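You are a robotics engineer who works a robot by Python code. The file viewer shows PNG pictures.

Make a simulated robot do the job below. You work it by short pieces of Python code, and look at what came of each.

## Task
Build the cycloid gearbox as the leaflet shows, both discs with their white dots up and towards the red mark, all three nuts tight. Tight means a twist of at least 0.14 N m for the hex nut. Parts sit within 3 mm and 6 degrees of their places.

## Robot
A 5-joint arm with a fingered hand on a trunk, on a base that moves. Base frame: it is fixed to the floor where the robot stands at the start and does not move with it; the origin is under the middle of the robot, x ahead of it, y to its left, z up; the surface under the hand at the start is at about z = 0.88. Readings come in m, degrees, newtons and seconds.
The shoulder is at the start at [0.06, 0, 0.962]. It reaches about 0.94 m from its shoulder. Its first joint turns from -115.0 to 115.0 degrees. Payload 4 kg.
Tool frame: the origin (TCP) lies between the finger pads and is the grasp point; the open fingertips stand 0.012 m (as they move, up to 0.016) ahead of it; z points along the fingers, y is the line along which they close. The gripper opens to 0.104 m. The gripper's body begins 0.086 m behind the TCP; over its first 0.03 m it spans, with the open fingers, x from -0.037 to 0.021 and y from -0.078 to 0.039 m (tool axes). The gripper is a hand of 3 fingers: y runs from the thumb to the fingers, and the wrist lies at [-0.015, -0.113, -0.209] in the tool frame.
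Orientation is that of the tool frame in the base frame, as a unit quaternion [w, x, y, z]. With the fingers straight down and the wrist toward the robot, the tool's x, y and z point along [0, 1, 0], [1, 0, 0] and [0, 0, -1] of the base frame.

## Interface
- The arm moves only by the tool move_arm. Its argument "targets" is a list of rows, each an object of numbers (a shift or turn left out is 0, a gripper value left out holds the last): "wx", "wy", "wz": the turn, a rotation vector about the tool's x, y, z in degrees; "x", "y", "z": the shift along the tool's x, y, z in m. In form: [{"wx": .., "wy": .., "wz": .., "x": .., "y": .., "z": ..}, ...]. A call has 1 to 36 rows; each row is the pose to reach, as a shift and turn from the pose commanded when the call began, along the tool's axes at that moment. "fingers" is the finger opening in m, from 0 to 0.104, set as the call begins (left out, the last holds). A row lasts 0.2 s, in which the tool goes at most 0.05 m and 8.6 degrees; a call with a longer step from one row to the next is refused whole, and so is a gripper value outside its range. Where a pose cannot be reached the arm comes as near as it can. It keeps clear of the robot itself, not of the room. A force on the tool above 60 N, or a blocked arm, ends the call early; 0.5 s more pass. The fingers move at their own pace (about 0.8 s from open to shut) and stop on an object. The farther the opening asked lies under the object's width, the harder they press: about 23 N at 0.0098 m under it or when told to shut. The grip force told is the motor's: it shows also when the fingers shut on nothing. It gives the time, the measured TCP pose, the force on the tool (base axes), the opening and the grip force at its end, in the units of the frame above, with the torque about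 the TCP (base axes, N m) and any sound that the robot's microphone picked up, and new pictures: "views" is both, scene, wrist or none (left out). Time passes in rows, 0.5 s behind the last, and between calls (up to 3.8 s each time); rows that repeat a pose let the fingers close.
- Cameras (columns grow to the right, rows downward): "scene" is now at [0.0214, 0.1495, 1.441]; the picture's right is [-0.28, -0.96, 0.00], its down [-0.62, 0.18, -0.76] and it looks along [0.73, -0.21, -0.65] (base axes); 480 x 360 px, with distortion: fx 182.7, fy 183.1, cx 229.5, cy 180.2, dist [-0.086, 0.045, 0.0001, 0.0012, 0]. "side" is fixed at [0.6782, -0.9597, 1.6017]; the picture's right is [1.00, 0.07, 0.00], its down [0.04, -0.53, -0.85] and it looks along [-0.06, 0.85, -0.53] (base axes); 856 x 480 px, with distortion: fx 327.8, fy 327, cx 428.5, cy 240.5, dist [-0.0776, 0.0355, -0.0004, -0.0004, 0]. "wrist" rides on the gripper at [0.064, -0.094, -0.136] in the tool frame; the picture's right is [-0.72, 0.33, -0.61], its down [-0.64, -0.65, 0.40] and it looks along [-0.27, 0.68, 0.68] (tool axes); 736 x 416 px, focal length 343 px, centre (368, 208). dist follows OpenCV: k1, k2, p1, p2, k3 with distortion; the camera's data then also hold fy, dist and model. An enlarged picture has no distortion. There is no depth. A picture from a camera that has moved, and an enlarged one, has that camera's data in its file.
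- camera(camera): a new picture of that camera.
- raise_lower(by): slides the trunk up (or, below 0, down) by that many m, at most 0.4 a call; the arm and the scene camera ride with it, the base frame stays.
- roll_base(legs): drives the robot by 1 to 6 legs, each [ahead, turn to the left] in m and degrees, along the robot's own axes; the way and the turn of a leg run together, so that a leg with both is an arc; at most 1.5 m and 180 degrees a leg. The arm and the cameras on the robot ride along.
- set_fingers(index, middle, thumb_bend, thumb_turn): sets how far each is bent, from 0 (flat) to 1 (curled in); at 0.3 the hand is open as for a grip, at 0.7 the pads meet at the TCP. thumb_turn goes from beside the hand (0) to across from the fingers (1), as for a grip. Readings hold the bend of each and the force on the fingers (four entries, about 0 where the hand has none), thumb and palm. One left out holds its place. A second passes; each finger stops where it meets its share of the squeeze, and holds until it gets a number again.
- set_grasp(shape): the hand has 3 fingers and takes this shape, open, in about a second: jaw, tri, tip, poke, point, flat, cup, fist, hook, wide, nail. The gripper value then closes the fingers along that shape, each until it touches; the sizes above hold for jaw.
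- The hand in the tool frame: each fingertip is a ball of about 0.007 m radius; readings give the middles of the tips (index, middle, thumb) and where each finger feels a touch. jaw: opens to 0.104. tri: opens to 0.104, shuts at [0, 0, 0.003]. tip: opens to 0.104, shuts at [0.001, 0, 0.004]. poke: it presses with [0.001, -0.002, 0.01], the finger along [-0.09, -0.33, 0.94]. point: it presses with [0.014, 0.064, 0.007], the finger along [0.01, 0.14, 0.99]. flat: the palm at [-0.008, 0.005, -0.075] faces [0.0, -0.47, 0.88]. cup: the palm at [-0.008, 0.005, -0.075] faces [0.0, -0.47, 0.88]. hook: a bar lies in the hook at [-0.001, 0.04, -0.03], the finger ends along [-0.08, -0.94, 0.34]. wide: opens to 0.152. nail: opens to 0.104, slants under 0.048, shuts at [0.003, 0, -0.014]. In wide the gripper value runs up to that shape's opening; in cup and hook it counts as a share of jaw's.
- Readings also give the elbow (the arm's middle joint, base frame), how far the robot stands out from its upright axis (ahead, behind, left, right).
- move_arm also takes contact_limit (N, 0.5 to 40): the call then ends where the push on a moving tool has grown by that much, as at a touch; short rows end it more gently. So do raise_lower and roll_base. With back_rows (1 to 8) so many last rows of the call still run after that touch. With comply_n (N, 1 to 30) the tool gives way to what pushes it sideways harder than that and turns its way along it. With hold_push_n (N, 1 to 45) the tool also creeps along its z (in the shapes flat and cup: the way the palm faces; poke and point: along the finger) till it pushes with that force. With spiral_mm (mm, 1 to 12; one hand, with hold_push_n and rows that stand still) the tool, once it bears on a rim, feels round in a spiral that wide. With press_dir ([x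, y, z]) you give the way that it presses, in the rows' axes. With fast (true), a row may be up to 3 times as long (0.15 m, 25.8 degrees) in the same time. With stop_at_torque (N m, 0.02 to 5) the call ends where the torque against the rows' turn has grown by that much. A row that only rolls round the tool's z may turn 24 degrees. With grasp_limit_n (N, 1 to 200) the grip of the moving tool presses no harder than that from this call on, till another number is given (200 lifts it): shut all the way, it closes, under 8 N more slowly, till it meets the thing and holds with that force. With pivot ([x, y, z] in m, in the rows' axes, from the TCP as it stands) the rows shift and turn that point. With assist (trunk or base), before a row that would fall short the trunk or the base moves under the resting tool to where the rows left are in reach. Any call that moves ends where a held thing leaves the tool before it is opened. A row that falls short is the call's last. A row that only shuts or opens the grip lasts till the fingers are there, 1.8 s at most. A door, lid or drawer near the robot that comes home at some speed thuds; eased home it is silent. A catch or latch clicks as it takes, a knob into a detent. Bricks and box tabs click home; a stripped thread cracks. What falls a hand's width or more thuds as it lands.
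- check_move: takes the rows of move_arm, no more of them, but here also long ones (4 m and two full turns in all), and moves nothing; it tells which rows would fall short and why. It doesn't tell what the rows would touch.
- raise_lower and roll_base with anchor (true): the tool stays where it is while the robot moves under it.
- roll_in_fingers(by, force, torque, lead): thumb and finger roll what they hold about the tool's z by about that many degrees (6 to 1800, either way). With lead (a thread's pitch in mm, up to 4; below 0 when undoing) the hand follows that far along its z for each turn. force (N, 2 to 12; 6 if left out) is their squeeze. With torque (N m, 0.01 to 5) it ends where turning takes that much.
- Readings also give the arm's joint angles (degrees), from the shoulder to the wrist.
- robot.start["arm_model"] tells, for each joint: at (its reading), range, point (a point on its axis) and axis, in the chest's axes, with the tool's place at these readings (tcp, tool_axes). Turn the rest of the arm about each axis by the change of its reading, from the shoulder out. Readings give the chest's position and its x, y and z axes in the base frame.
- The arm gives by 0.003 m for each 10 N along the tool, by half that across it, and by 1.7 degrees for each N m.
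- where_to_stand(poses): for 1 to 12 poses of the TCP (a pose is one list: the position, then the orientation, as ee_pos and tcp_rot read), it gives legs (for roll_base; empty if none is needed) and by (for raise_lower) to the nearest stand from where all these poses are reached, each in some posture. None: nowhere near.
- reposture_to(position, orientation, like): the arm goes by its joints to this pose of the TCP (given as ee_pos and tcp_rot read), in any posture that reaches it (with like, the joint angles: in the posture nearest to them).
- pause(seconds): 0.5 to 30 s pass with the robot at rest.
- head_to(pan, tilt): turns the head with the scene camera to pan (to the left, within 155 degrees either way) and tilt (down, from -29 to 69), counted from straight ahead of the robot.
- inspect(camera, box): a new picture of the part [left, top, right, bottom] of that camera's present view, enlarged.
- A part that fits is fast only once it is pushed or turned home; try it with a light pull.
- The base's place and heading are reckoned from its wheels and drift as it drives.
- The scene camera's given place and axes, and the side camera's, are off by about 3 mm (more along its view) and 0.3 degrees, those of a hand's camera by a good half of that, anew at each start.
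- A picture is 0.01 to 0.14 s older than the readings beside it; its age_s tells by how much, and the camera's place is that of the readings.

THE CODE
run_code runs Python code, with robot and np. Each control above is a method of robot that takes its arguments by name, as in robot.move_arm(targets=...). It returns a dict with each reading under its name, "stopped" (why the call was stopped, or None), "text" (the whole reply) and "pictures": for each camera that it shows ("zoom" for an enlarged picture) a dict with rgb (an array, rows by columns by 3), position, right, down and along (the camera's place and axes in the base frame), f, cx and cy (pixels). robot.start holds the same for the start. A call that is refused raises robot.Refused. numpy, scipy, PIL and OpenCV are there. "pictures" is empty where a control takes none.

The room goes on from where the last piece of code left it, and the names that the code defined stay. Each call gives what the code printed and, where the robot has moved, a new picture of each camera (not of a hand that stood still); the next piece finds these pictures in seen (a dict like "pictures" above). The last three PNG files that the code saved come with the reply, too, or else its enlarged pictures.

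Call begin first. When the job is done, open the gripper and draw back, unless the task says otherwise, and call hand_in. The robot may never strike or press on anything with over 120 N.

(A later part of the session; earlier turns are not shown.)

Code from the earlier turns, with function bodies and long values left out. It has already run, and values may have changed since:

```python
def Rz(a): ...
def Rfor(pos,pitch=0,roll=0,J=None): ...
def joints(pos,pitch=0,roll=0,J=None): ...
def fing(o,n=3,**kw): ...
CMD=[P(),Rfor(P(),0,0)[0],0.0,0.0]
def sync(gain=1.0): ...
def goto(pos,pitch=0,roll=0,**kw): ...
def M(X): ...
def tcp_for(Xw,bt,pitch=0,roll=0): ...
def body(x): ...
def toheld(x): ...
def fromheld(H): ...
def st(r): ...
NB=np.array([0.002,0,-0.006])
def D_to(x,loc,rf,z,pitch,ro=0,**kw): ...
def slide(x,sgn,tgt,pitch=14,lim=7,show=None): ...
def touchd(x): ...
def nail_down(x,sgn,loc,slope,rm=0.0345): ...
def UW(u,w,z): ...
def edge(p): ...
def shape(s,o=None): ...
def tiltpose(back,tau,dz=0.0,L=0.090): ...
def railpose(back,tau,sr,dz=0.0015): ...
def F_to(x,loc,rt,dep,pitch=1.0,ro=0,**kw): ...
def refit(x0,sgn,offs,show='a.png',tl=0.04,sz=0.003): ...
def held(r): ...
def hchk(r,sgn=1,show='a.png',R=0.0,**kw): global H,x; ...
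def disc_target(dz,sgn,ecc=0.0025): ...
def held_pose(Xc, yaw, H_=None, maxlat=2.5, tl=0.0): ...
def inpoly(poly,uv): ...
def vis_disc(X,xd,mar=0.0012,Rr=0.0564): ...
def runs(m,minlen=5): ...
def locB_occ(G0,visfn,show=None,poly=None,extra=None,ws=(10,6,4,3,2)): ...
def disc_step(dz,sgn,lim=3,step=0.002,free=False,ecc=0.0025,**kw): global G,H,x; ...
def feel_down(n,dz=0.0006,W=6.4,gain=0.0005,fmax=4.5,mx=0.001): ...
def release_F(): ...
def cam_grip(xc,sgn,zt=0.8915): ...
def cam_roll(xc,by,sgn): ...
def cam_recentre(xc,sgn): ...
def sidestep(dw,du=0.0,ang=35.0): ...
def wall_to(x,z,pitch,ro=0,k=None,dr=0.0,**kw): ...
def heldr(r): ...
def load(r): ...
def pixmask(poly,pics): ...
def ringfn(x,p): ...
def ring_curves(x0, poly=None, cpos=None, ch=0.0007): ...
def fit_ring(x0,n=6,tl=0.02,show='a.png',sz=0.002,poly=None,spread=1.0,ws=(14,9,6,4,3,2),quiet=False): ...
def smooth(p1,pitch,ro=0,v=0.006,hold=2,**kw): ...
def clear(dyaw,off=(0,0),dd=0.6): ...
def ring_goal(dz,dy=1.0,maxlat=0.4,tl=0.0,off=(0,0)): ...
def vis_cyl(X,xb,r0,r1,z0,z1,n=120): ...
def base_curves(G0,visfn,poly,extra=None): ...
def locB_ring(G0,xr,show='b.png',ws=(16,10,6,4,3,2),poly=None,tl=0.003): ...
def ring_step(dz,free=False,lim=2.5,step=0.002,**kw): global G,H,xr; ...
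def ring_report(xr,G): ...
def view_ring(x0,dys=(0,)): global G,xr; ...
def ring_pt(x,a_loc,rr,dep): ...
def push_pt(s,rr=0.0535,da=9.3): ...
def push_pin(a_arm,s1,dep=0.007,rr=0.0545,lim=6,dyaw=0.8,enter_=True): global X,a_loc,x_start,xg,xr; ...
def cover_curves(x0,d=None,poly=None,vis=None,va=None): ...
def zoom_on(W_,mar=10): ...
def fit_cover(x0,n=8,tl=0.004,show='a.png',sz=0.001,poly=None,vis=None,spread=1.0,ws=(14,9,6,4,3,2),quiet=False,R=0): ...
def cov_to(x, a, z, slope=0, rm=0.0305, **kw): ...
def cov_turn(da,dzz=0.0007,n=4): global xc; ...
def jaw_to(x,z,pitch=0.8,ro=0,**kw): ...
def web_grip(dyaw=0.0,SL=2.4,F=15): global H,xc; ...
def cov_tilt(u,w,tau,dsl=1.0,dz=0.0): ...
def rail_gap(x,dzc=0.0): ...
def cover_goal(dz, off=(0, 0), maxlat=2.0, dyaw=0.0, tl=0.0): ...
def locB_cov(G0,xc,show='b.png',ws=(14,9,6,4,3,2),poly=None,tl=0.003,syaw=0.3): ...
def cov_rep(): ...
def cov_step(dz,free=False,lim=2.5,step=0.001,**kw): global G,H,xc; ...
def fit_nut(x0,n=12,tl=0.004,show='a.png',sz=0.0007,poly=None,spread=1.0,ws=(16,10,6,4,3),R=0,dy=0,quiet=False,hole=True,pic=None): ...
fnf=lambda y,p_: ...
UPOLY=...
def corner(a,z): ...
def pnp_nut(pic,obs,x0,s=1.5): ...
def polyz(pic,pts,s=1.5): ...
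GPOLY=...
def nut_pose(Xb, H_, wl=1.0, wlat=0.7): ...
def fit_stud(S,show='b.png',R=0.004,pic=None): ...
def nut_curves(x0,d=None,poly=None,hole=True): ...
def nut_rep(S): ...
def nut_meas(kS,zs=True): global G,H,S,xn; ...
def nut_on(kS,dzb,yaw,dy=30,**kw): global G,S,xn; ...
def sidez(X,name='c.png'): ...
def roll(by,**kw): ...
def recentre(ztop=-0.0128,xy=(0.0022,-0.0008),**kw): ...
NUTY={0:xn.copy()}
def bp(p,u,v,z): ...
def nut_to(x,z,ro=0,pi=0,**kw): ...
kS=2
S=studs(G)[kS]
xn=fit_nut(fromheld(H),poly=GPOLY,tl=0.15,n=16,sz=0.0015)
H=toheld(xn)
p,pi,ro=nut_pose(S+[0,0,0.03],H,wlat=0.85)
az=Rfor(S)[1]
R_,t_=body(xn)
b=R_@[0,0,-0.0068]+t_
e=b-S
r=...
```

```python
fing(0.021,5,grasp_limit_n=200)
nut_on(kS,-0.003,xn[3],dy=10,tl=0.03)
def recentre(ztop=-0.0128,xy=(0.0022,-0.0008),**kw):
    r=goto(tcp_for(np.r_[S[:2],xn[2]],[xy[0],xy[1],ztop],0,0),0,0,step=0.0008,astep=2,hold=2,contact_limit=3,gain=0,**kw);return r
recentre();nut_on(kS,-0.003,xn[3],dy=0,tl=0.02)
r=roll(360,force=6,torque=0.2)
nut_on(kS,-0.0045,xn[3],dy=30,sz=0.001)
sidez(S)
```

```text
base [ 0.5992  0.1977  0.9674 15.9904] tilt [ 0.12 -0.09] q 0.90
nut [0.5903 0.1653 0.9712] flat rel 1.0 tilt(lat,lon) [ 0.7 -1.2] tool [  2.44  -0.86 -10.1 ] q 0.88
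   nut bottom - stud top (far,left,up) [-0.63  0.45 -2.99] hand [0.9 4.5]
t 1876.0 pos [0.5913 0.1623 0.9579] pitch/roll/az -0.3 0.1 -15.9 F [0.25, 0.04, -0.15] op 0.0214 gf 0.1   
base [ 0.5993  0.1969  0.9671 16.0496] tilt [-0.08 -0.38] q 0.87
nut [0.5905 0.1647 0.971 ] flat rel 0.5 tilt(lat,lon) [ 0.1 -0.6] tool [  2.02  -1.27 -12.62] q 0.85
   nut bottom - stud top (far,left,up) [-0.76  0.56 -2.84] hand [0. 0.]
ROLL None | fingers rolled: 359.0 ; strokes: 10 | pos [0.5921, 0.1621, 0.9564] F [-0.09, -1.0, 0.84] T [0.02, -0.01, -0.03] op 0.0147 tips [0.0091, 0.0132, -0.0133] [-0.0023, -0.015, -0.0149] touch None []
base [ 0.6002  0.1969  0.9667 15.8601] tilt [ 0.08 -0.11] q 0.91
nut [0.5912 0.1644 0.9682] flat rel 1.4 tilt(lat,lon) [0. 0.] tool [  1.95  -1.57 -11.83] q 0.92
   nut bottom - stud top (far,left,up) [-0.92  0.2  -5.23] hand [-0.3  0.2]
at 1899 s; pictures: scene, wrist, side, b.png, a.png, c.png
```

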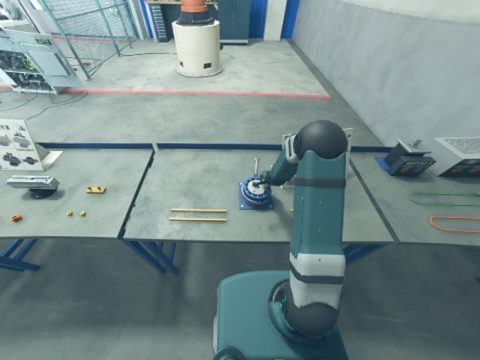

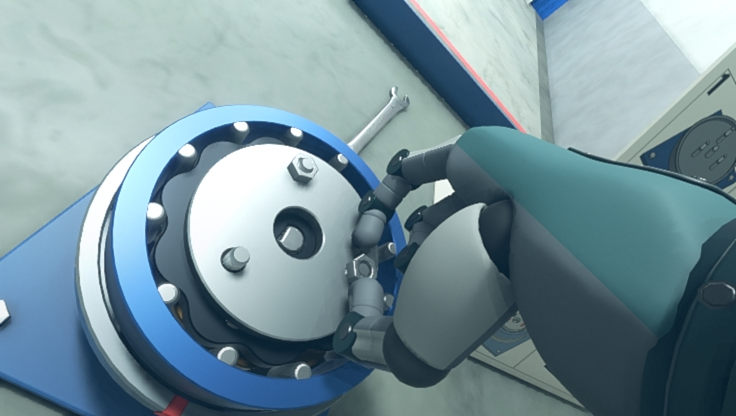

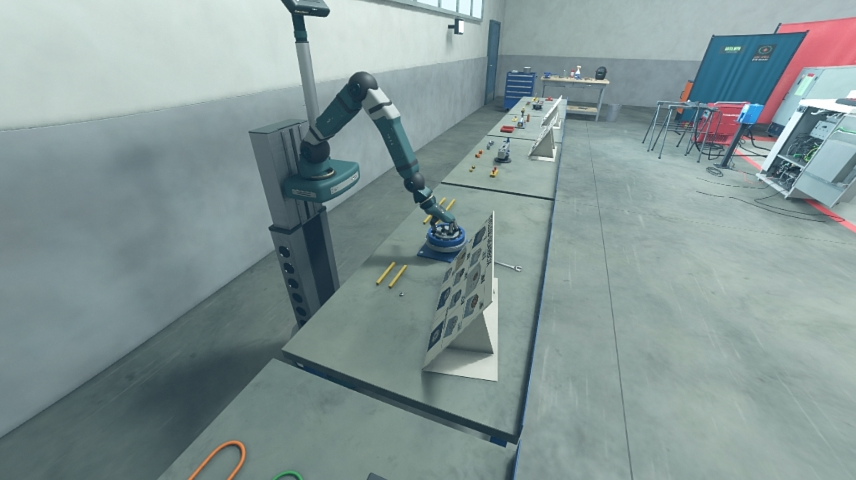

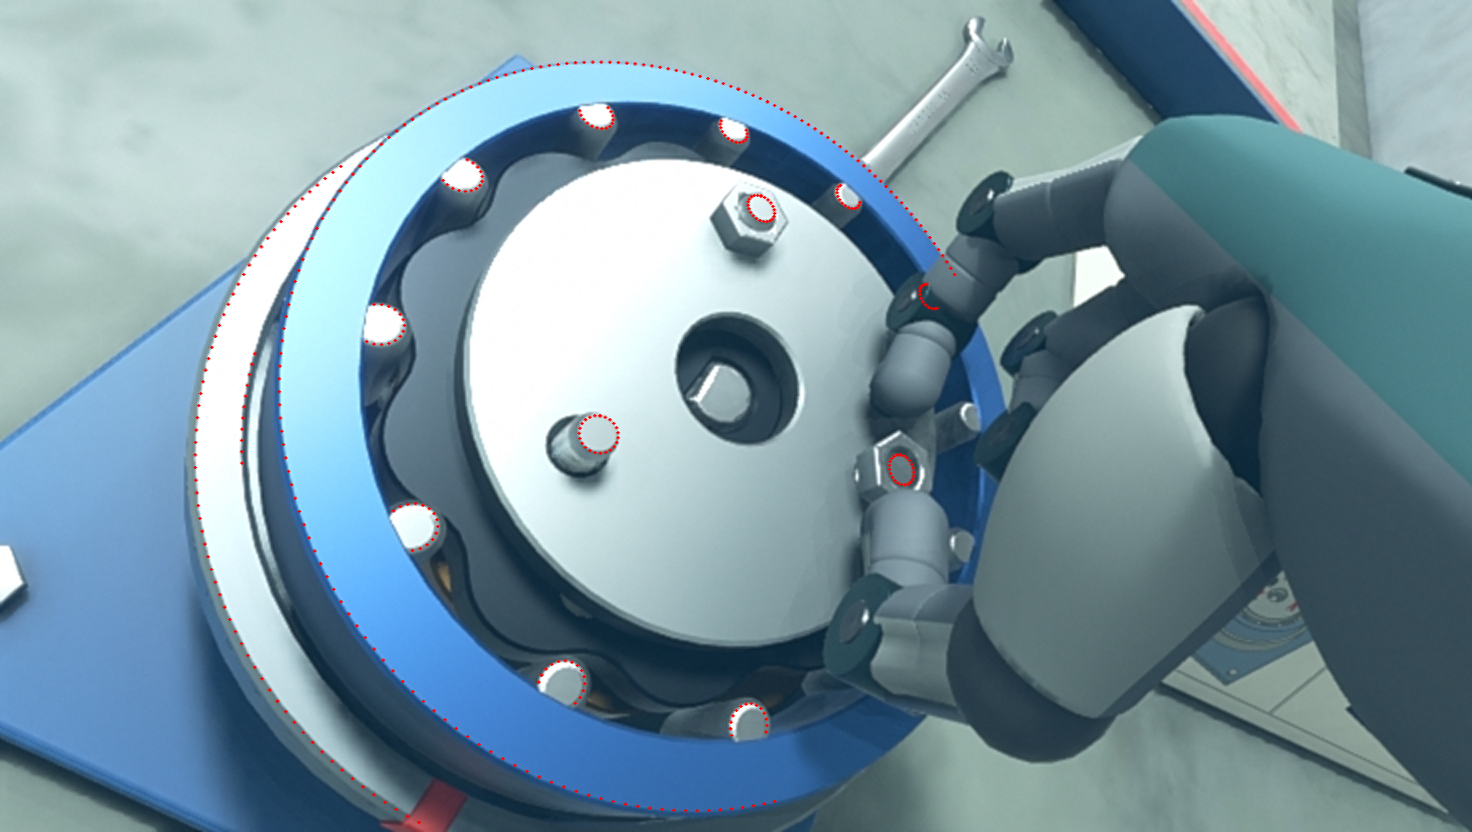

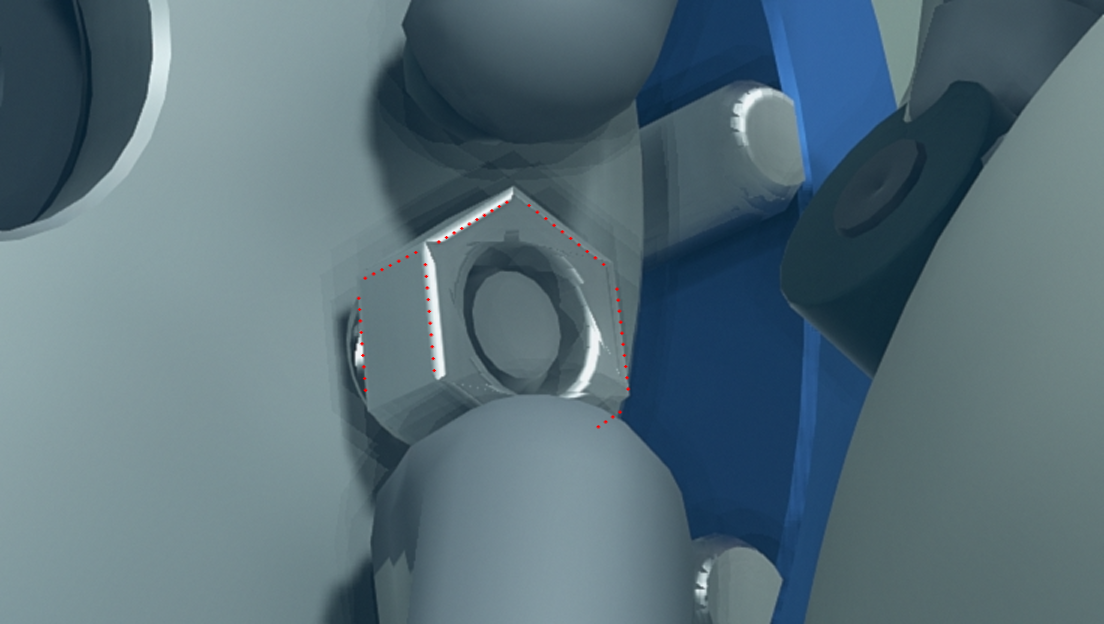

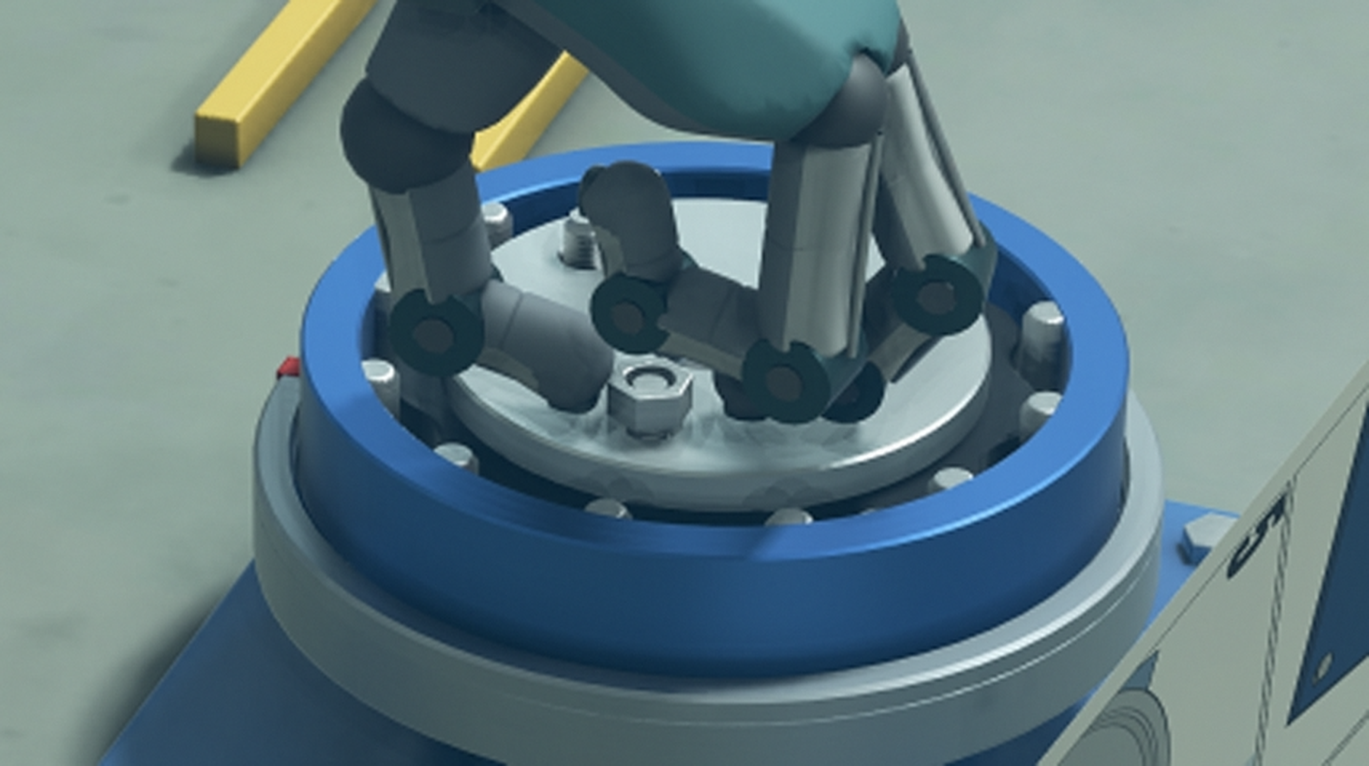

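```python
r=roll(360,force=6)
nut_on(kS,-0.0070,xn[3],dy=30,sz=0.001)
r=roll(450,force=6)
nut_on(kS,-0.0082,xn[3],dy=30,sz=0.001)
sidez(S)
```

```text
ROLL None | fingers rolled: 359.0 ; strokes: 10 | pos [0.5914, 0.1616, 0.9556] F [-0.78, -0.66, 0.93] T [-0.03, 0.0, -0.02] op 0.0147 tips [0.0085, 0.014, -0.0128] [-0.0028, -0.0146, -0.0154] touch None []
base [ 0.5997  0.1964  0.9669 15.8918] tilt [ 0.07 -0.13] q 0.92
nut [0.5909 0.1642 0.967 ] flat rel 9.9 tilt(lat,lon) [ 0.  -0.1] tool [  2.34  -1.28 -11.38] q 0.96
   nut bottom - stud top (far,left,up) [-0.76  0.57 -6.7 ] hand [-0.3  0.1]
ROLL None | fingers rolled: 450.0 ; strokes: 13 | pos [0.5919, 0.1622, 0.9572] F [-1.09, -1.08, 1.3] T [-0.02, 0.04, -0.01] op 0.0148 tips [0.0089, 0.0133, -0.0126] [-0.0018, -0.0146, -0.0159] touch None []
base [ 0.6004  0.1972  0.9672 15.9248] tilt [ 0.08 -0.17] q 0.89
nut [0.5919 0.1648 0.9657] flat rel -24.5 tilt(lat,lon) [ 0. -0.] tool [ 2.49 -0.78 -8.49] q 0.85
   nut bottom - stud top (far,left,up) [-0.47  0.51 -8.27] hand [-0.2 -0. ]
at 1951 s; pictures: scene, wrist, side, b.png, a.png, c.png
```

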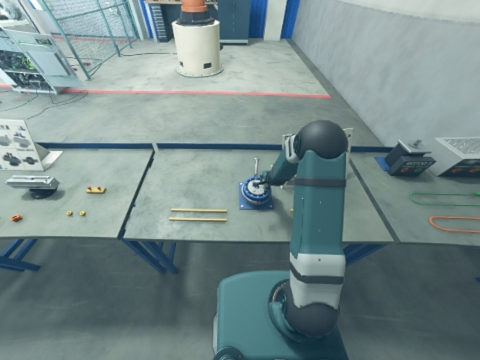

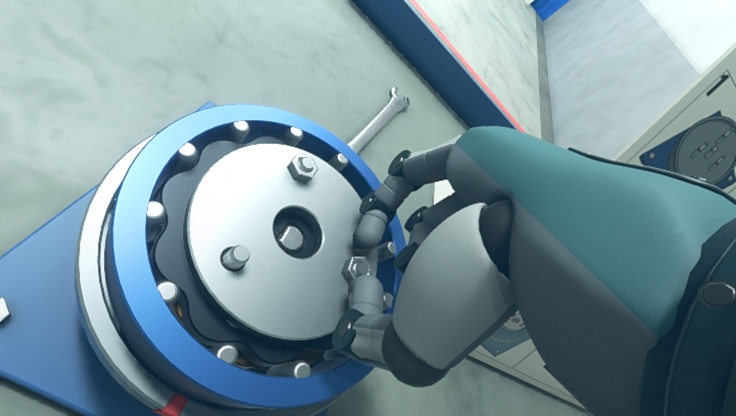

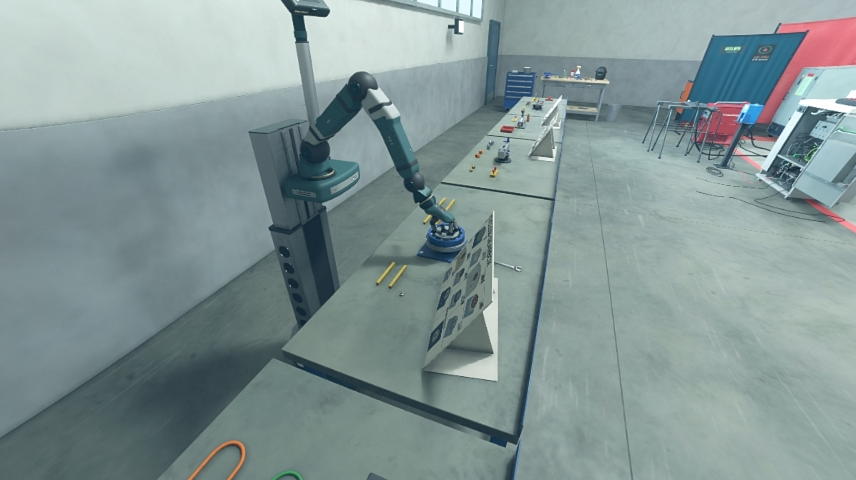

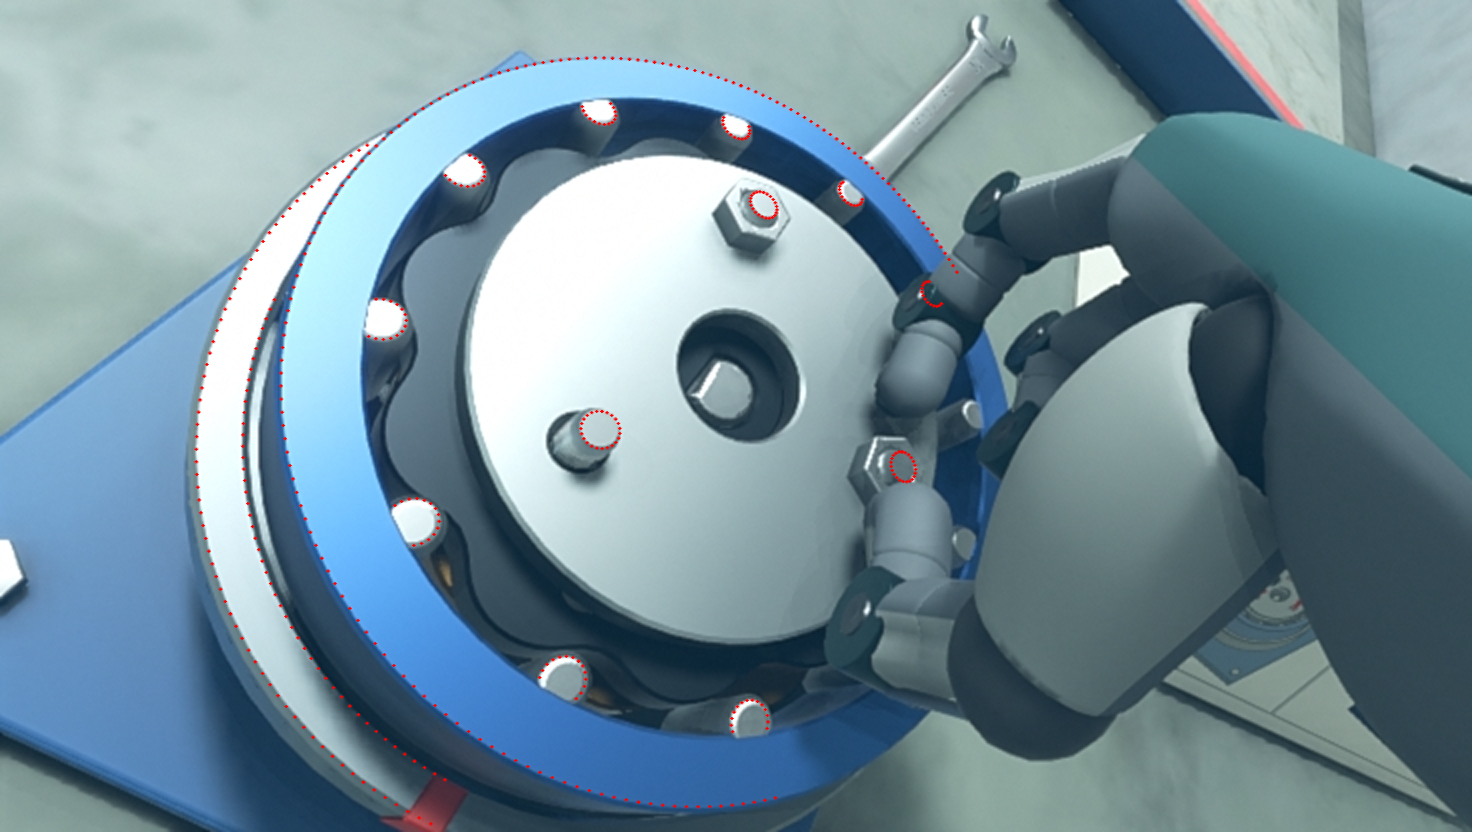

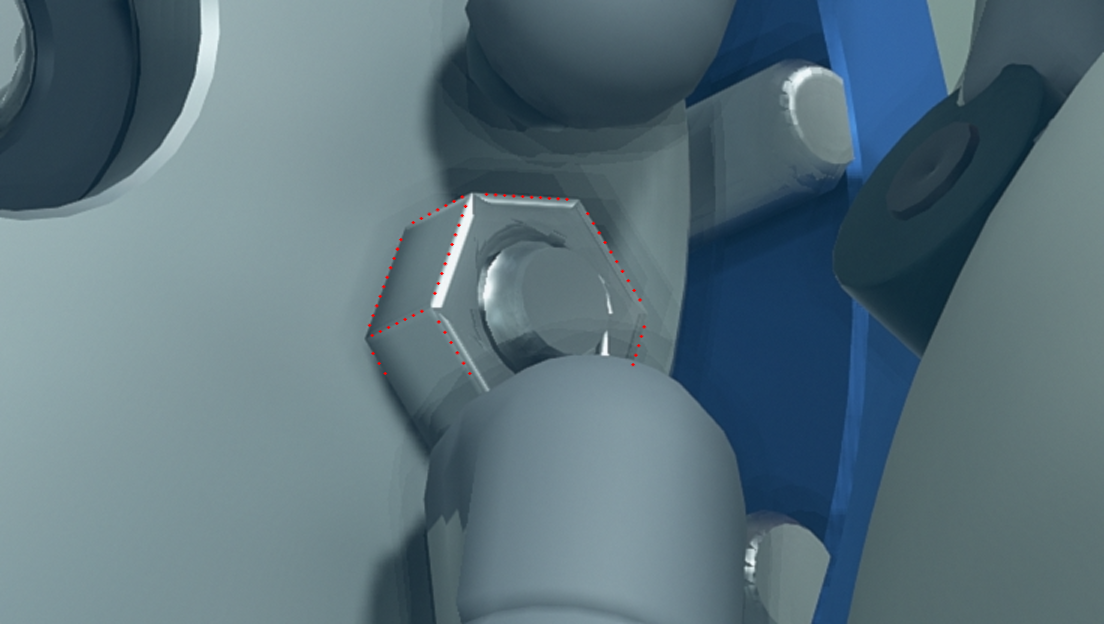

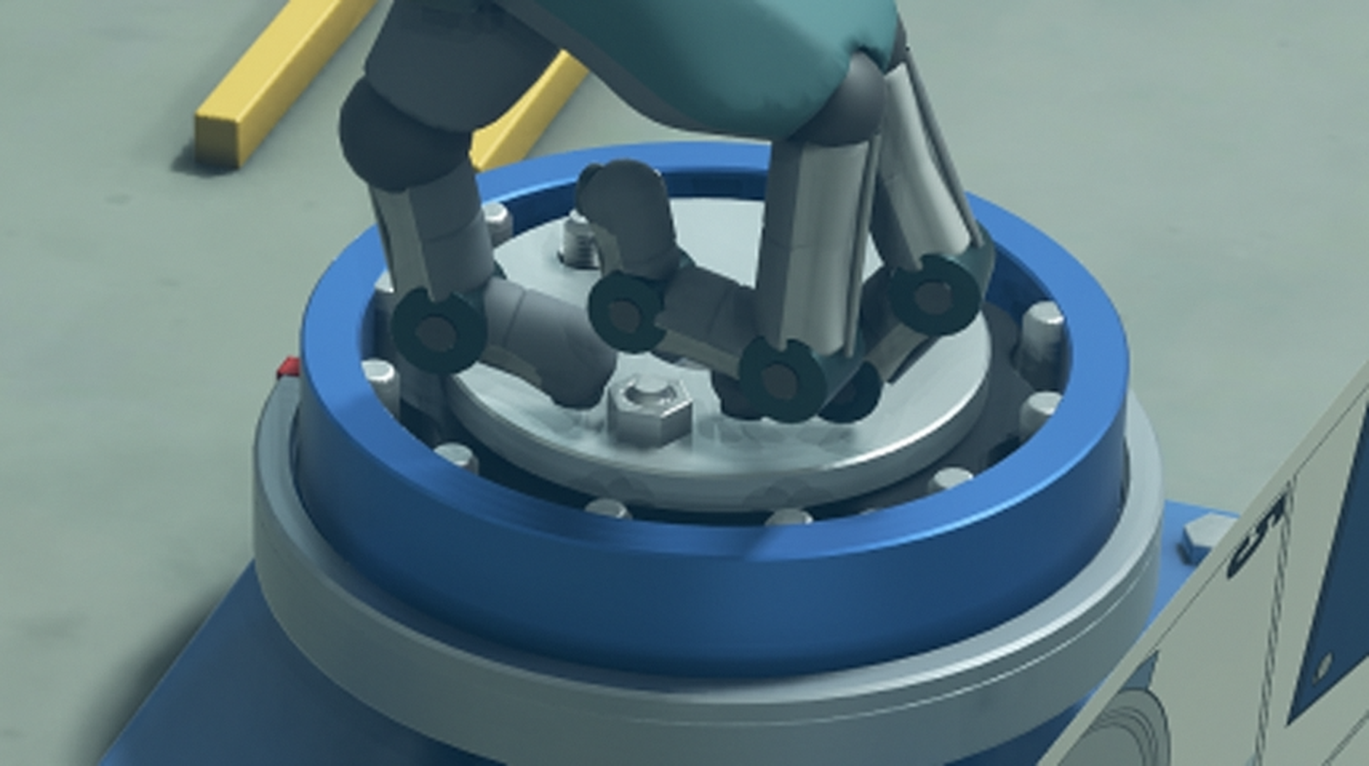

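```python
fing(0.021,4,grasp_limit_n=200);sync()
r=recentre(-0.0122);st(r);nut_on(kS,-0.0082,xn[3],dy=0,sz=0.001)
r=roll(30,force=6)
nut_on(kS,-0.0082,xn[3],dy=30,sz=0.001)
r=roll(30,force=6)
nut_on(kS,-0.0082,xn[3],dy=30,sz=0.001)
sidez(S)
```

```text
t 1953.2 pos [0.5918 0.161  0.953 ] pitch/roll/az 0.2 -0.2 -15.9 F [0.15, -0.06, -0.22] op 0.0204 gf 0.1   
   F [0.15, -0.06, -0.22] T [-0.01, 0.0, 0.01] z 0.953 op 0.0204 gf 0.1 ff [0.1, 0.1, 0.0, 0.1, 0.1, 0.0] 
   tips [[0.0022, 0.0176, -0.0129], [-0.0089, -0.0031, -0.0472], [0.0013, -0.018, -0.0155]] 
   touch None
base [ 0.6     0.1968  0.966  15.8962] tilt [ 0.16 -0.03] q 0.93
nut [0.591  0.1645 0.9647] flat rel -24.4 tilt(lat,lon) [-0. -0.] tool [  2.17  -2.06 -11.18] q 0.90
   nut bottom - stud top (far,left,up) [-1.02  0.41 -8.17] hand [0. 0.]
ROLL None | fingers rolled: 28.0 ; strokes: 3 | pos [0.5908, 0.1607, 0.9555] F [-0.07, 0.06, 1.17] T [-0.01, 0.01, 0.04] op 0.0162 tips [0.0068, 0.0141, -0.0126] [0.0003, -0.0161, -0.0149] touch None []
base [ 0.5994  0.1962  0.9669 15.8686] tilt [ 0.07 -0.17] q 0.90
nut [0.5907 0.1638 0.9657] flat rel -25.3 tilt(lat,lon) [ 0. -0.] tool [  2.95  -0.87 -10.2 ] q 0.87
   nut bottom - stud top (far,left,up) [-0.58  0.42 -8.04] hand [ 0.2 -0.1]
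ROLL None | fingers rolled: 30.0 ; strokes: 3 | pos [0.5912, 0.1612, 0.9568] F [-0.56, -0.46, 1.18] T [-0.05, 0.02, -0.03] op 0.0145 tips [0.0092, 0.014, -0.0128] [-0.0034, -0.0154, -0.0143] touch None []
base [ 0.5996  0.1961  0.9674 15.9627] tilt [ 0.06 -0.14] q 0.89
nut [0.5908 0.1638 0.9663] flat rel -25.7 tilt(lat,lon) [-0. -0.] tool [ 2.38 -1.02 -9.55] q 0.87
   nut bottom - stud top (far,left,up) [-0.68  0.56 -7.87] hand [ 0.2 -0.2]
at 1971 s; pictures: scene, wrist, side, b.png, a.png, c.png
```

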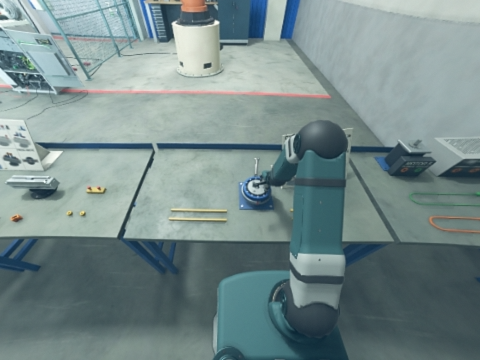

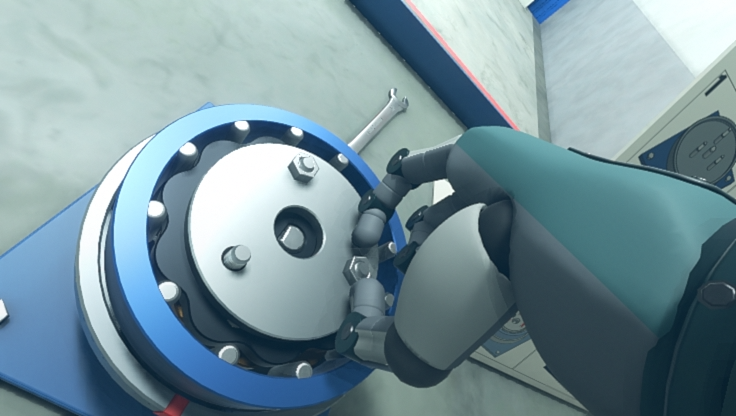

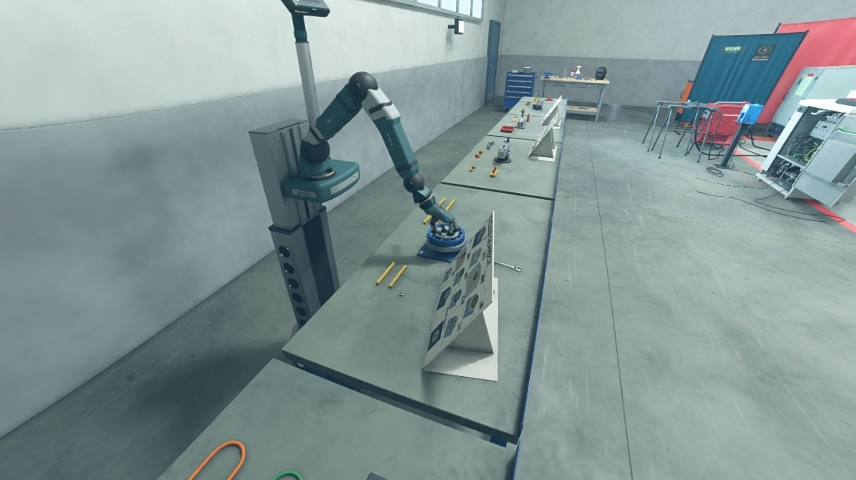

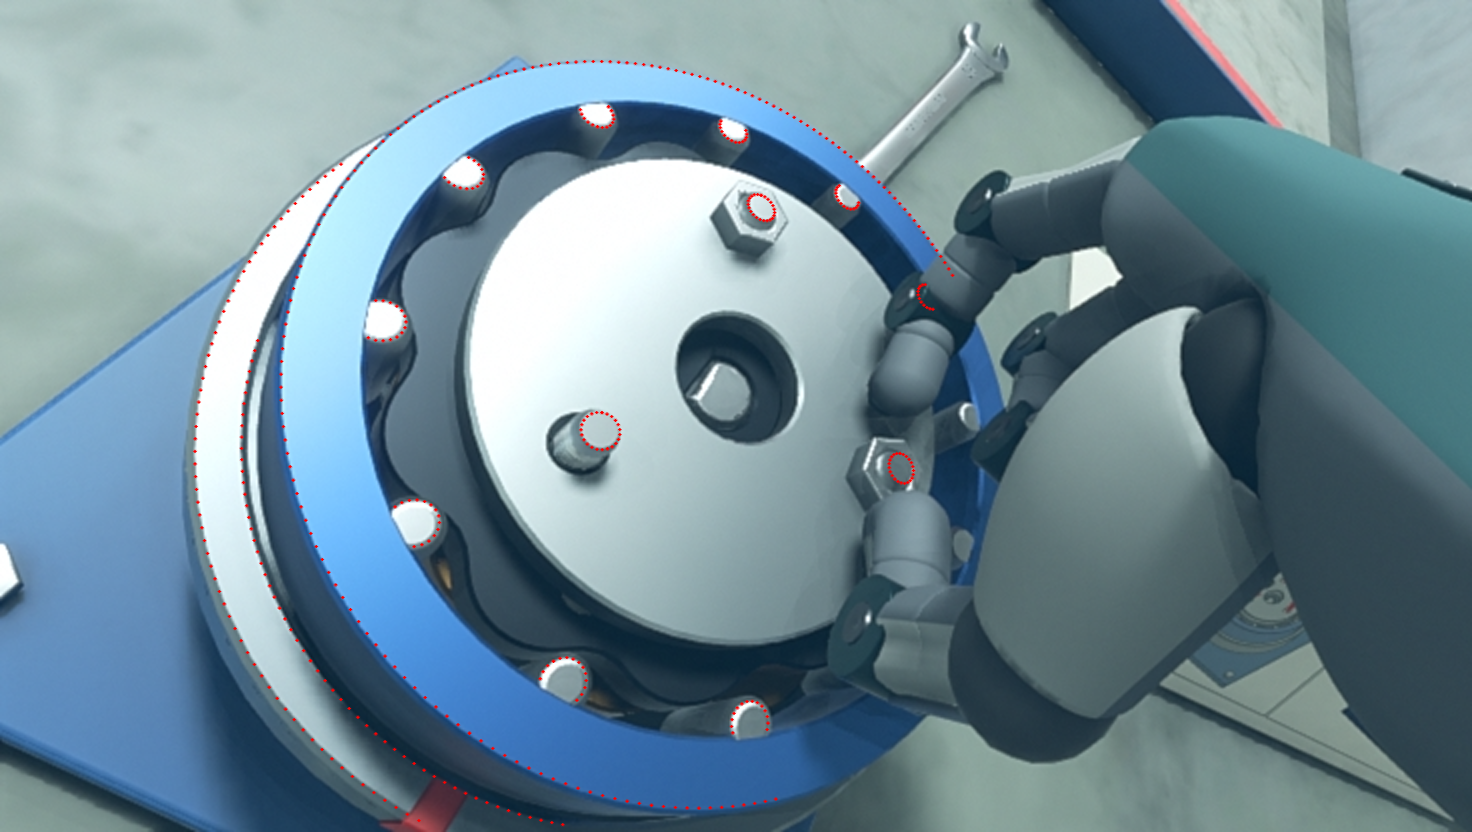

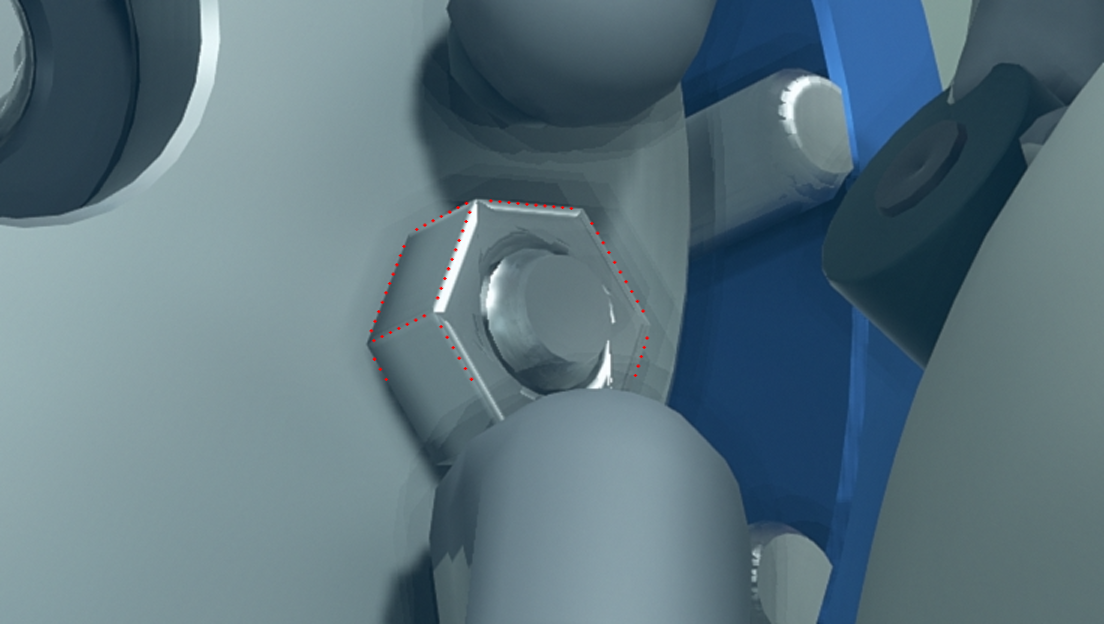

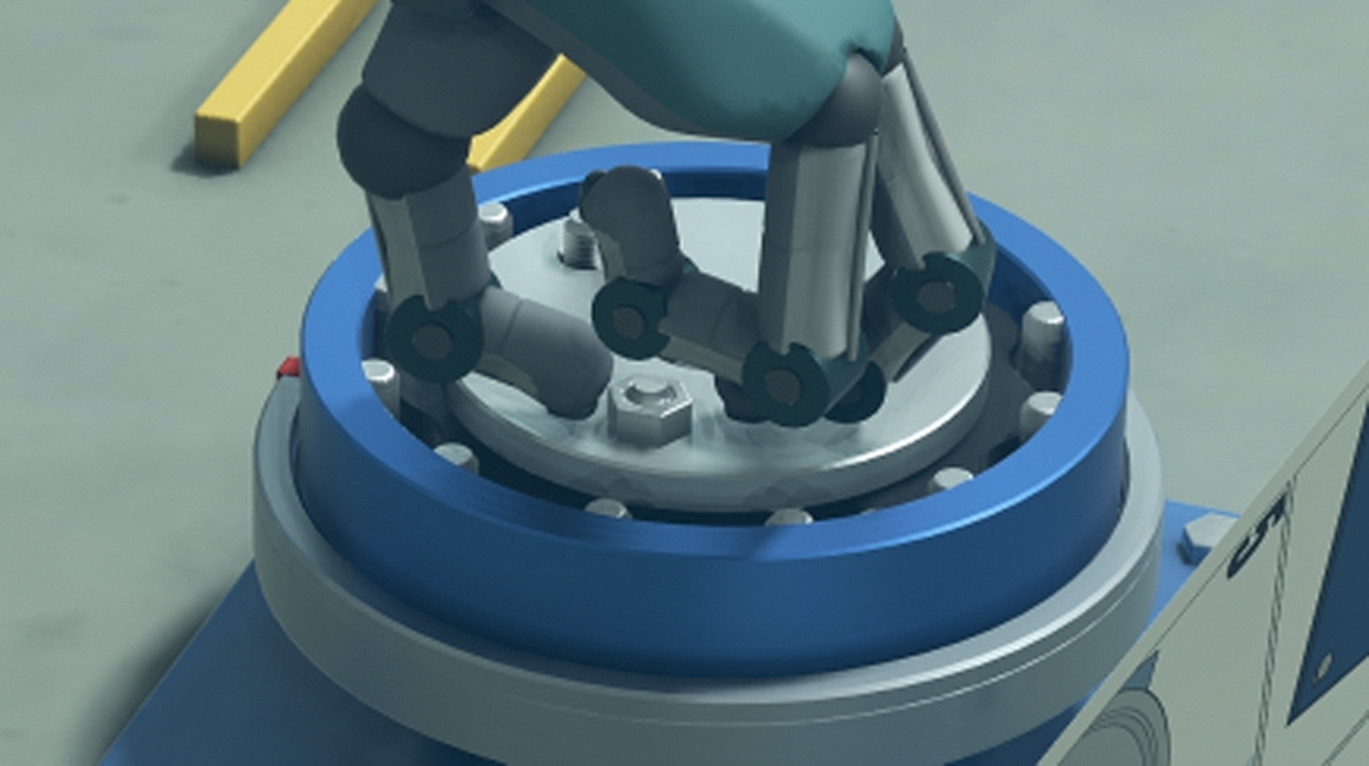

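```python
NUTY[2]=xn.copy()
fing(0.024,4,grasp_limit_n=200);sync()
r=goto(CMD[0]+[0,0,0.04],0,0,step=0.008)
N=UW(0.5534,0.0232,0.886)
p=tcp_for(N+[0,0,0.07],NB,0);print(joints(p))
mid=UW(0.52,0.17,0.995)
r=goto(mid,0,0)
r=goto(np.r_[p[:2],0.98],0,0)
r=goto(p,0,0,hold=2)
xn=fit_nut(np.r_[N,0,0,0],R=0.004,dy=30,poly=UPOLY)
az=Rfor(xn[:3])[1]
for (u,w) in [(0.4995,0.038),(0.509,0.038),(0.4995,0.06),(0.509,0.06)]:
    print((Rz(-az)@(UW(u,w,0.891)-xn[:3])*1e3).round(1))
```

```text
t 1973.5 pos [0.592  0.1607 0.9961] pitch/roll/az 0.2 -0.1 -15.9 F [0.2, 0.2, 0.1] op 0.0238 gf 0.1   
[-45.8685  44.3343 108.1691  -9.5034   0.    ]
t 1975.2 pos [0.4816 0.0479 0.9947] pitch/roll/az -0.4 0.5 -32.6 F [-0.8, -0.4, -0.5] op 0.0238 gf 0.0   
t 1976.8 pos [ 0.4745 -0.1075  0.9808] pitch/roll/az -0.4 -0.4 -46.1 F [-0.2, -0.1, -0.9] op 0.0238 gf 0.1   
t 1977.7 pos [ 0.4748 -0.1058  0.9491] pitch/roll/az 0.1 0.0 -46.0 F [-0.2, 0.03, 0.18] op 0.0238 gf 0.2   
nut [ 0.4756 -0.1018  0.8864] flat rel 0.6 tilt(lat,lon) [0. 0.] tool [ 2.79 -2.57 63.32] q 0.88
[-51.  -16.4   4.6]
[-42.9 -11.4   4.6]
[-62.6   2.3   4.6]
[-54.5   7.3   4.6]
at 1978 s; pictures: scene, wrist, side, a.png
```

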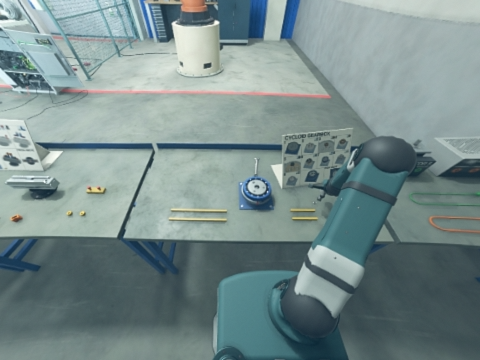

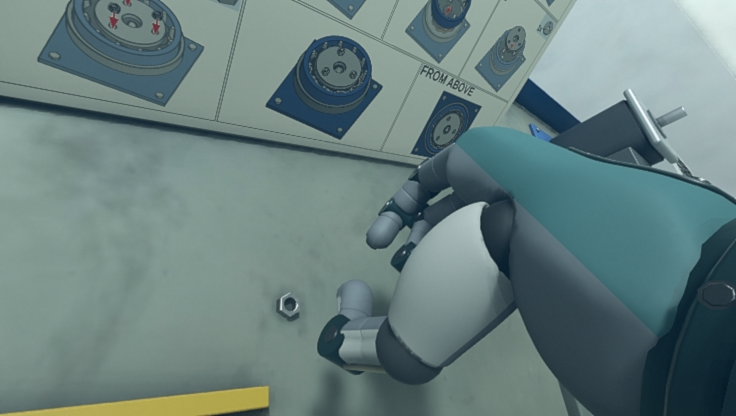

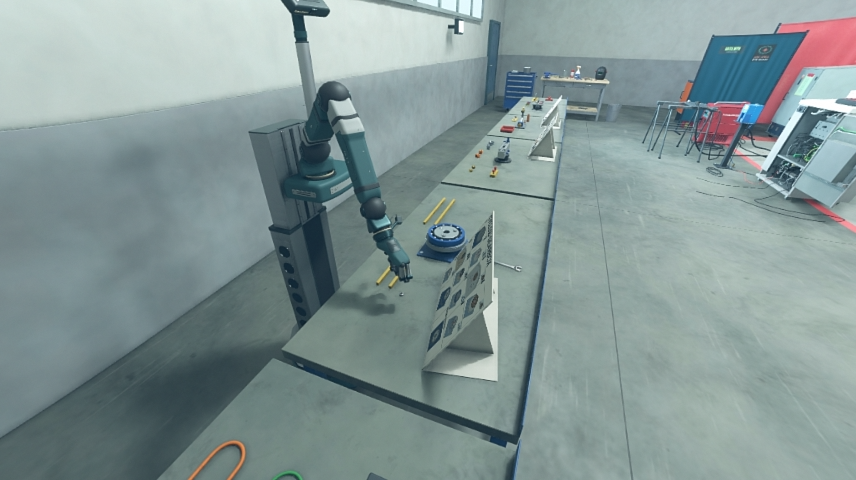

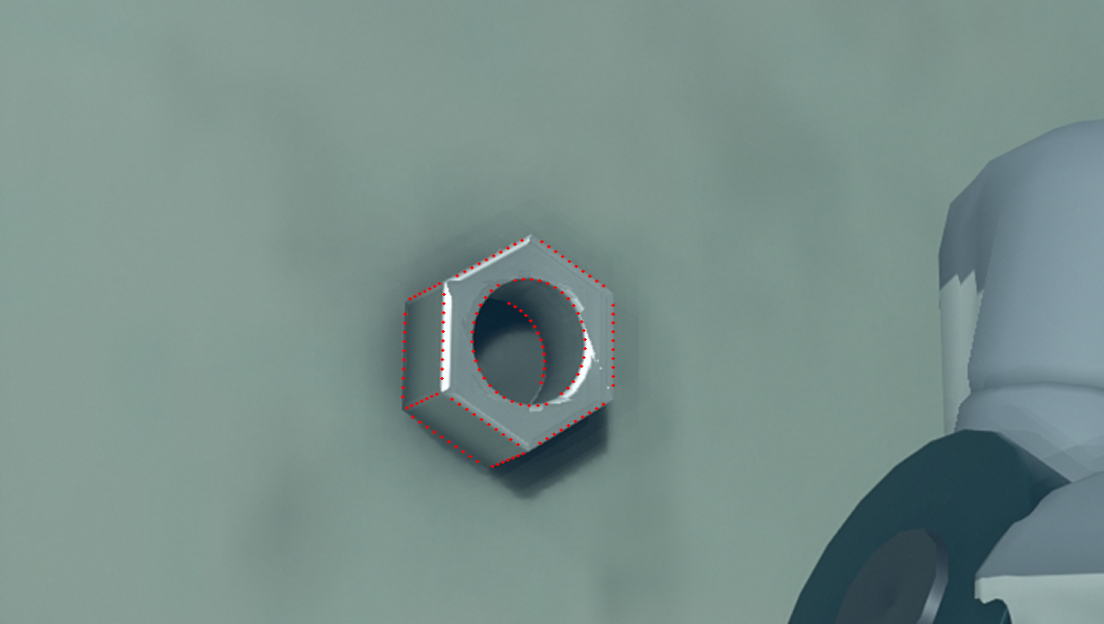

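```python
r=shape('tip',0.024)
xn=fit_nut(xn,R=0.003,poly=UPOLY)
sidez(CMD[0])
```

```text
tip [[0.0012, 0.0175, 0.0037], [-0.0093, -0.0021, -0.0477], [0.0008, -0.0191, 0.0036]] [0.61, 0.93, 0.6, 1.0]
nut [ 0.4751 -0.1018  0.8861] flat rel 0.4 tilt(lat,lon) [0.  0.1] tool [ 2.89 -2.7  63.05] q 0.88
at 1981 s; pictures: scene, wrist, side, a.png, c.png
```

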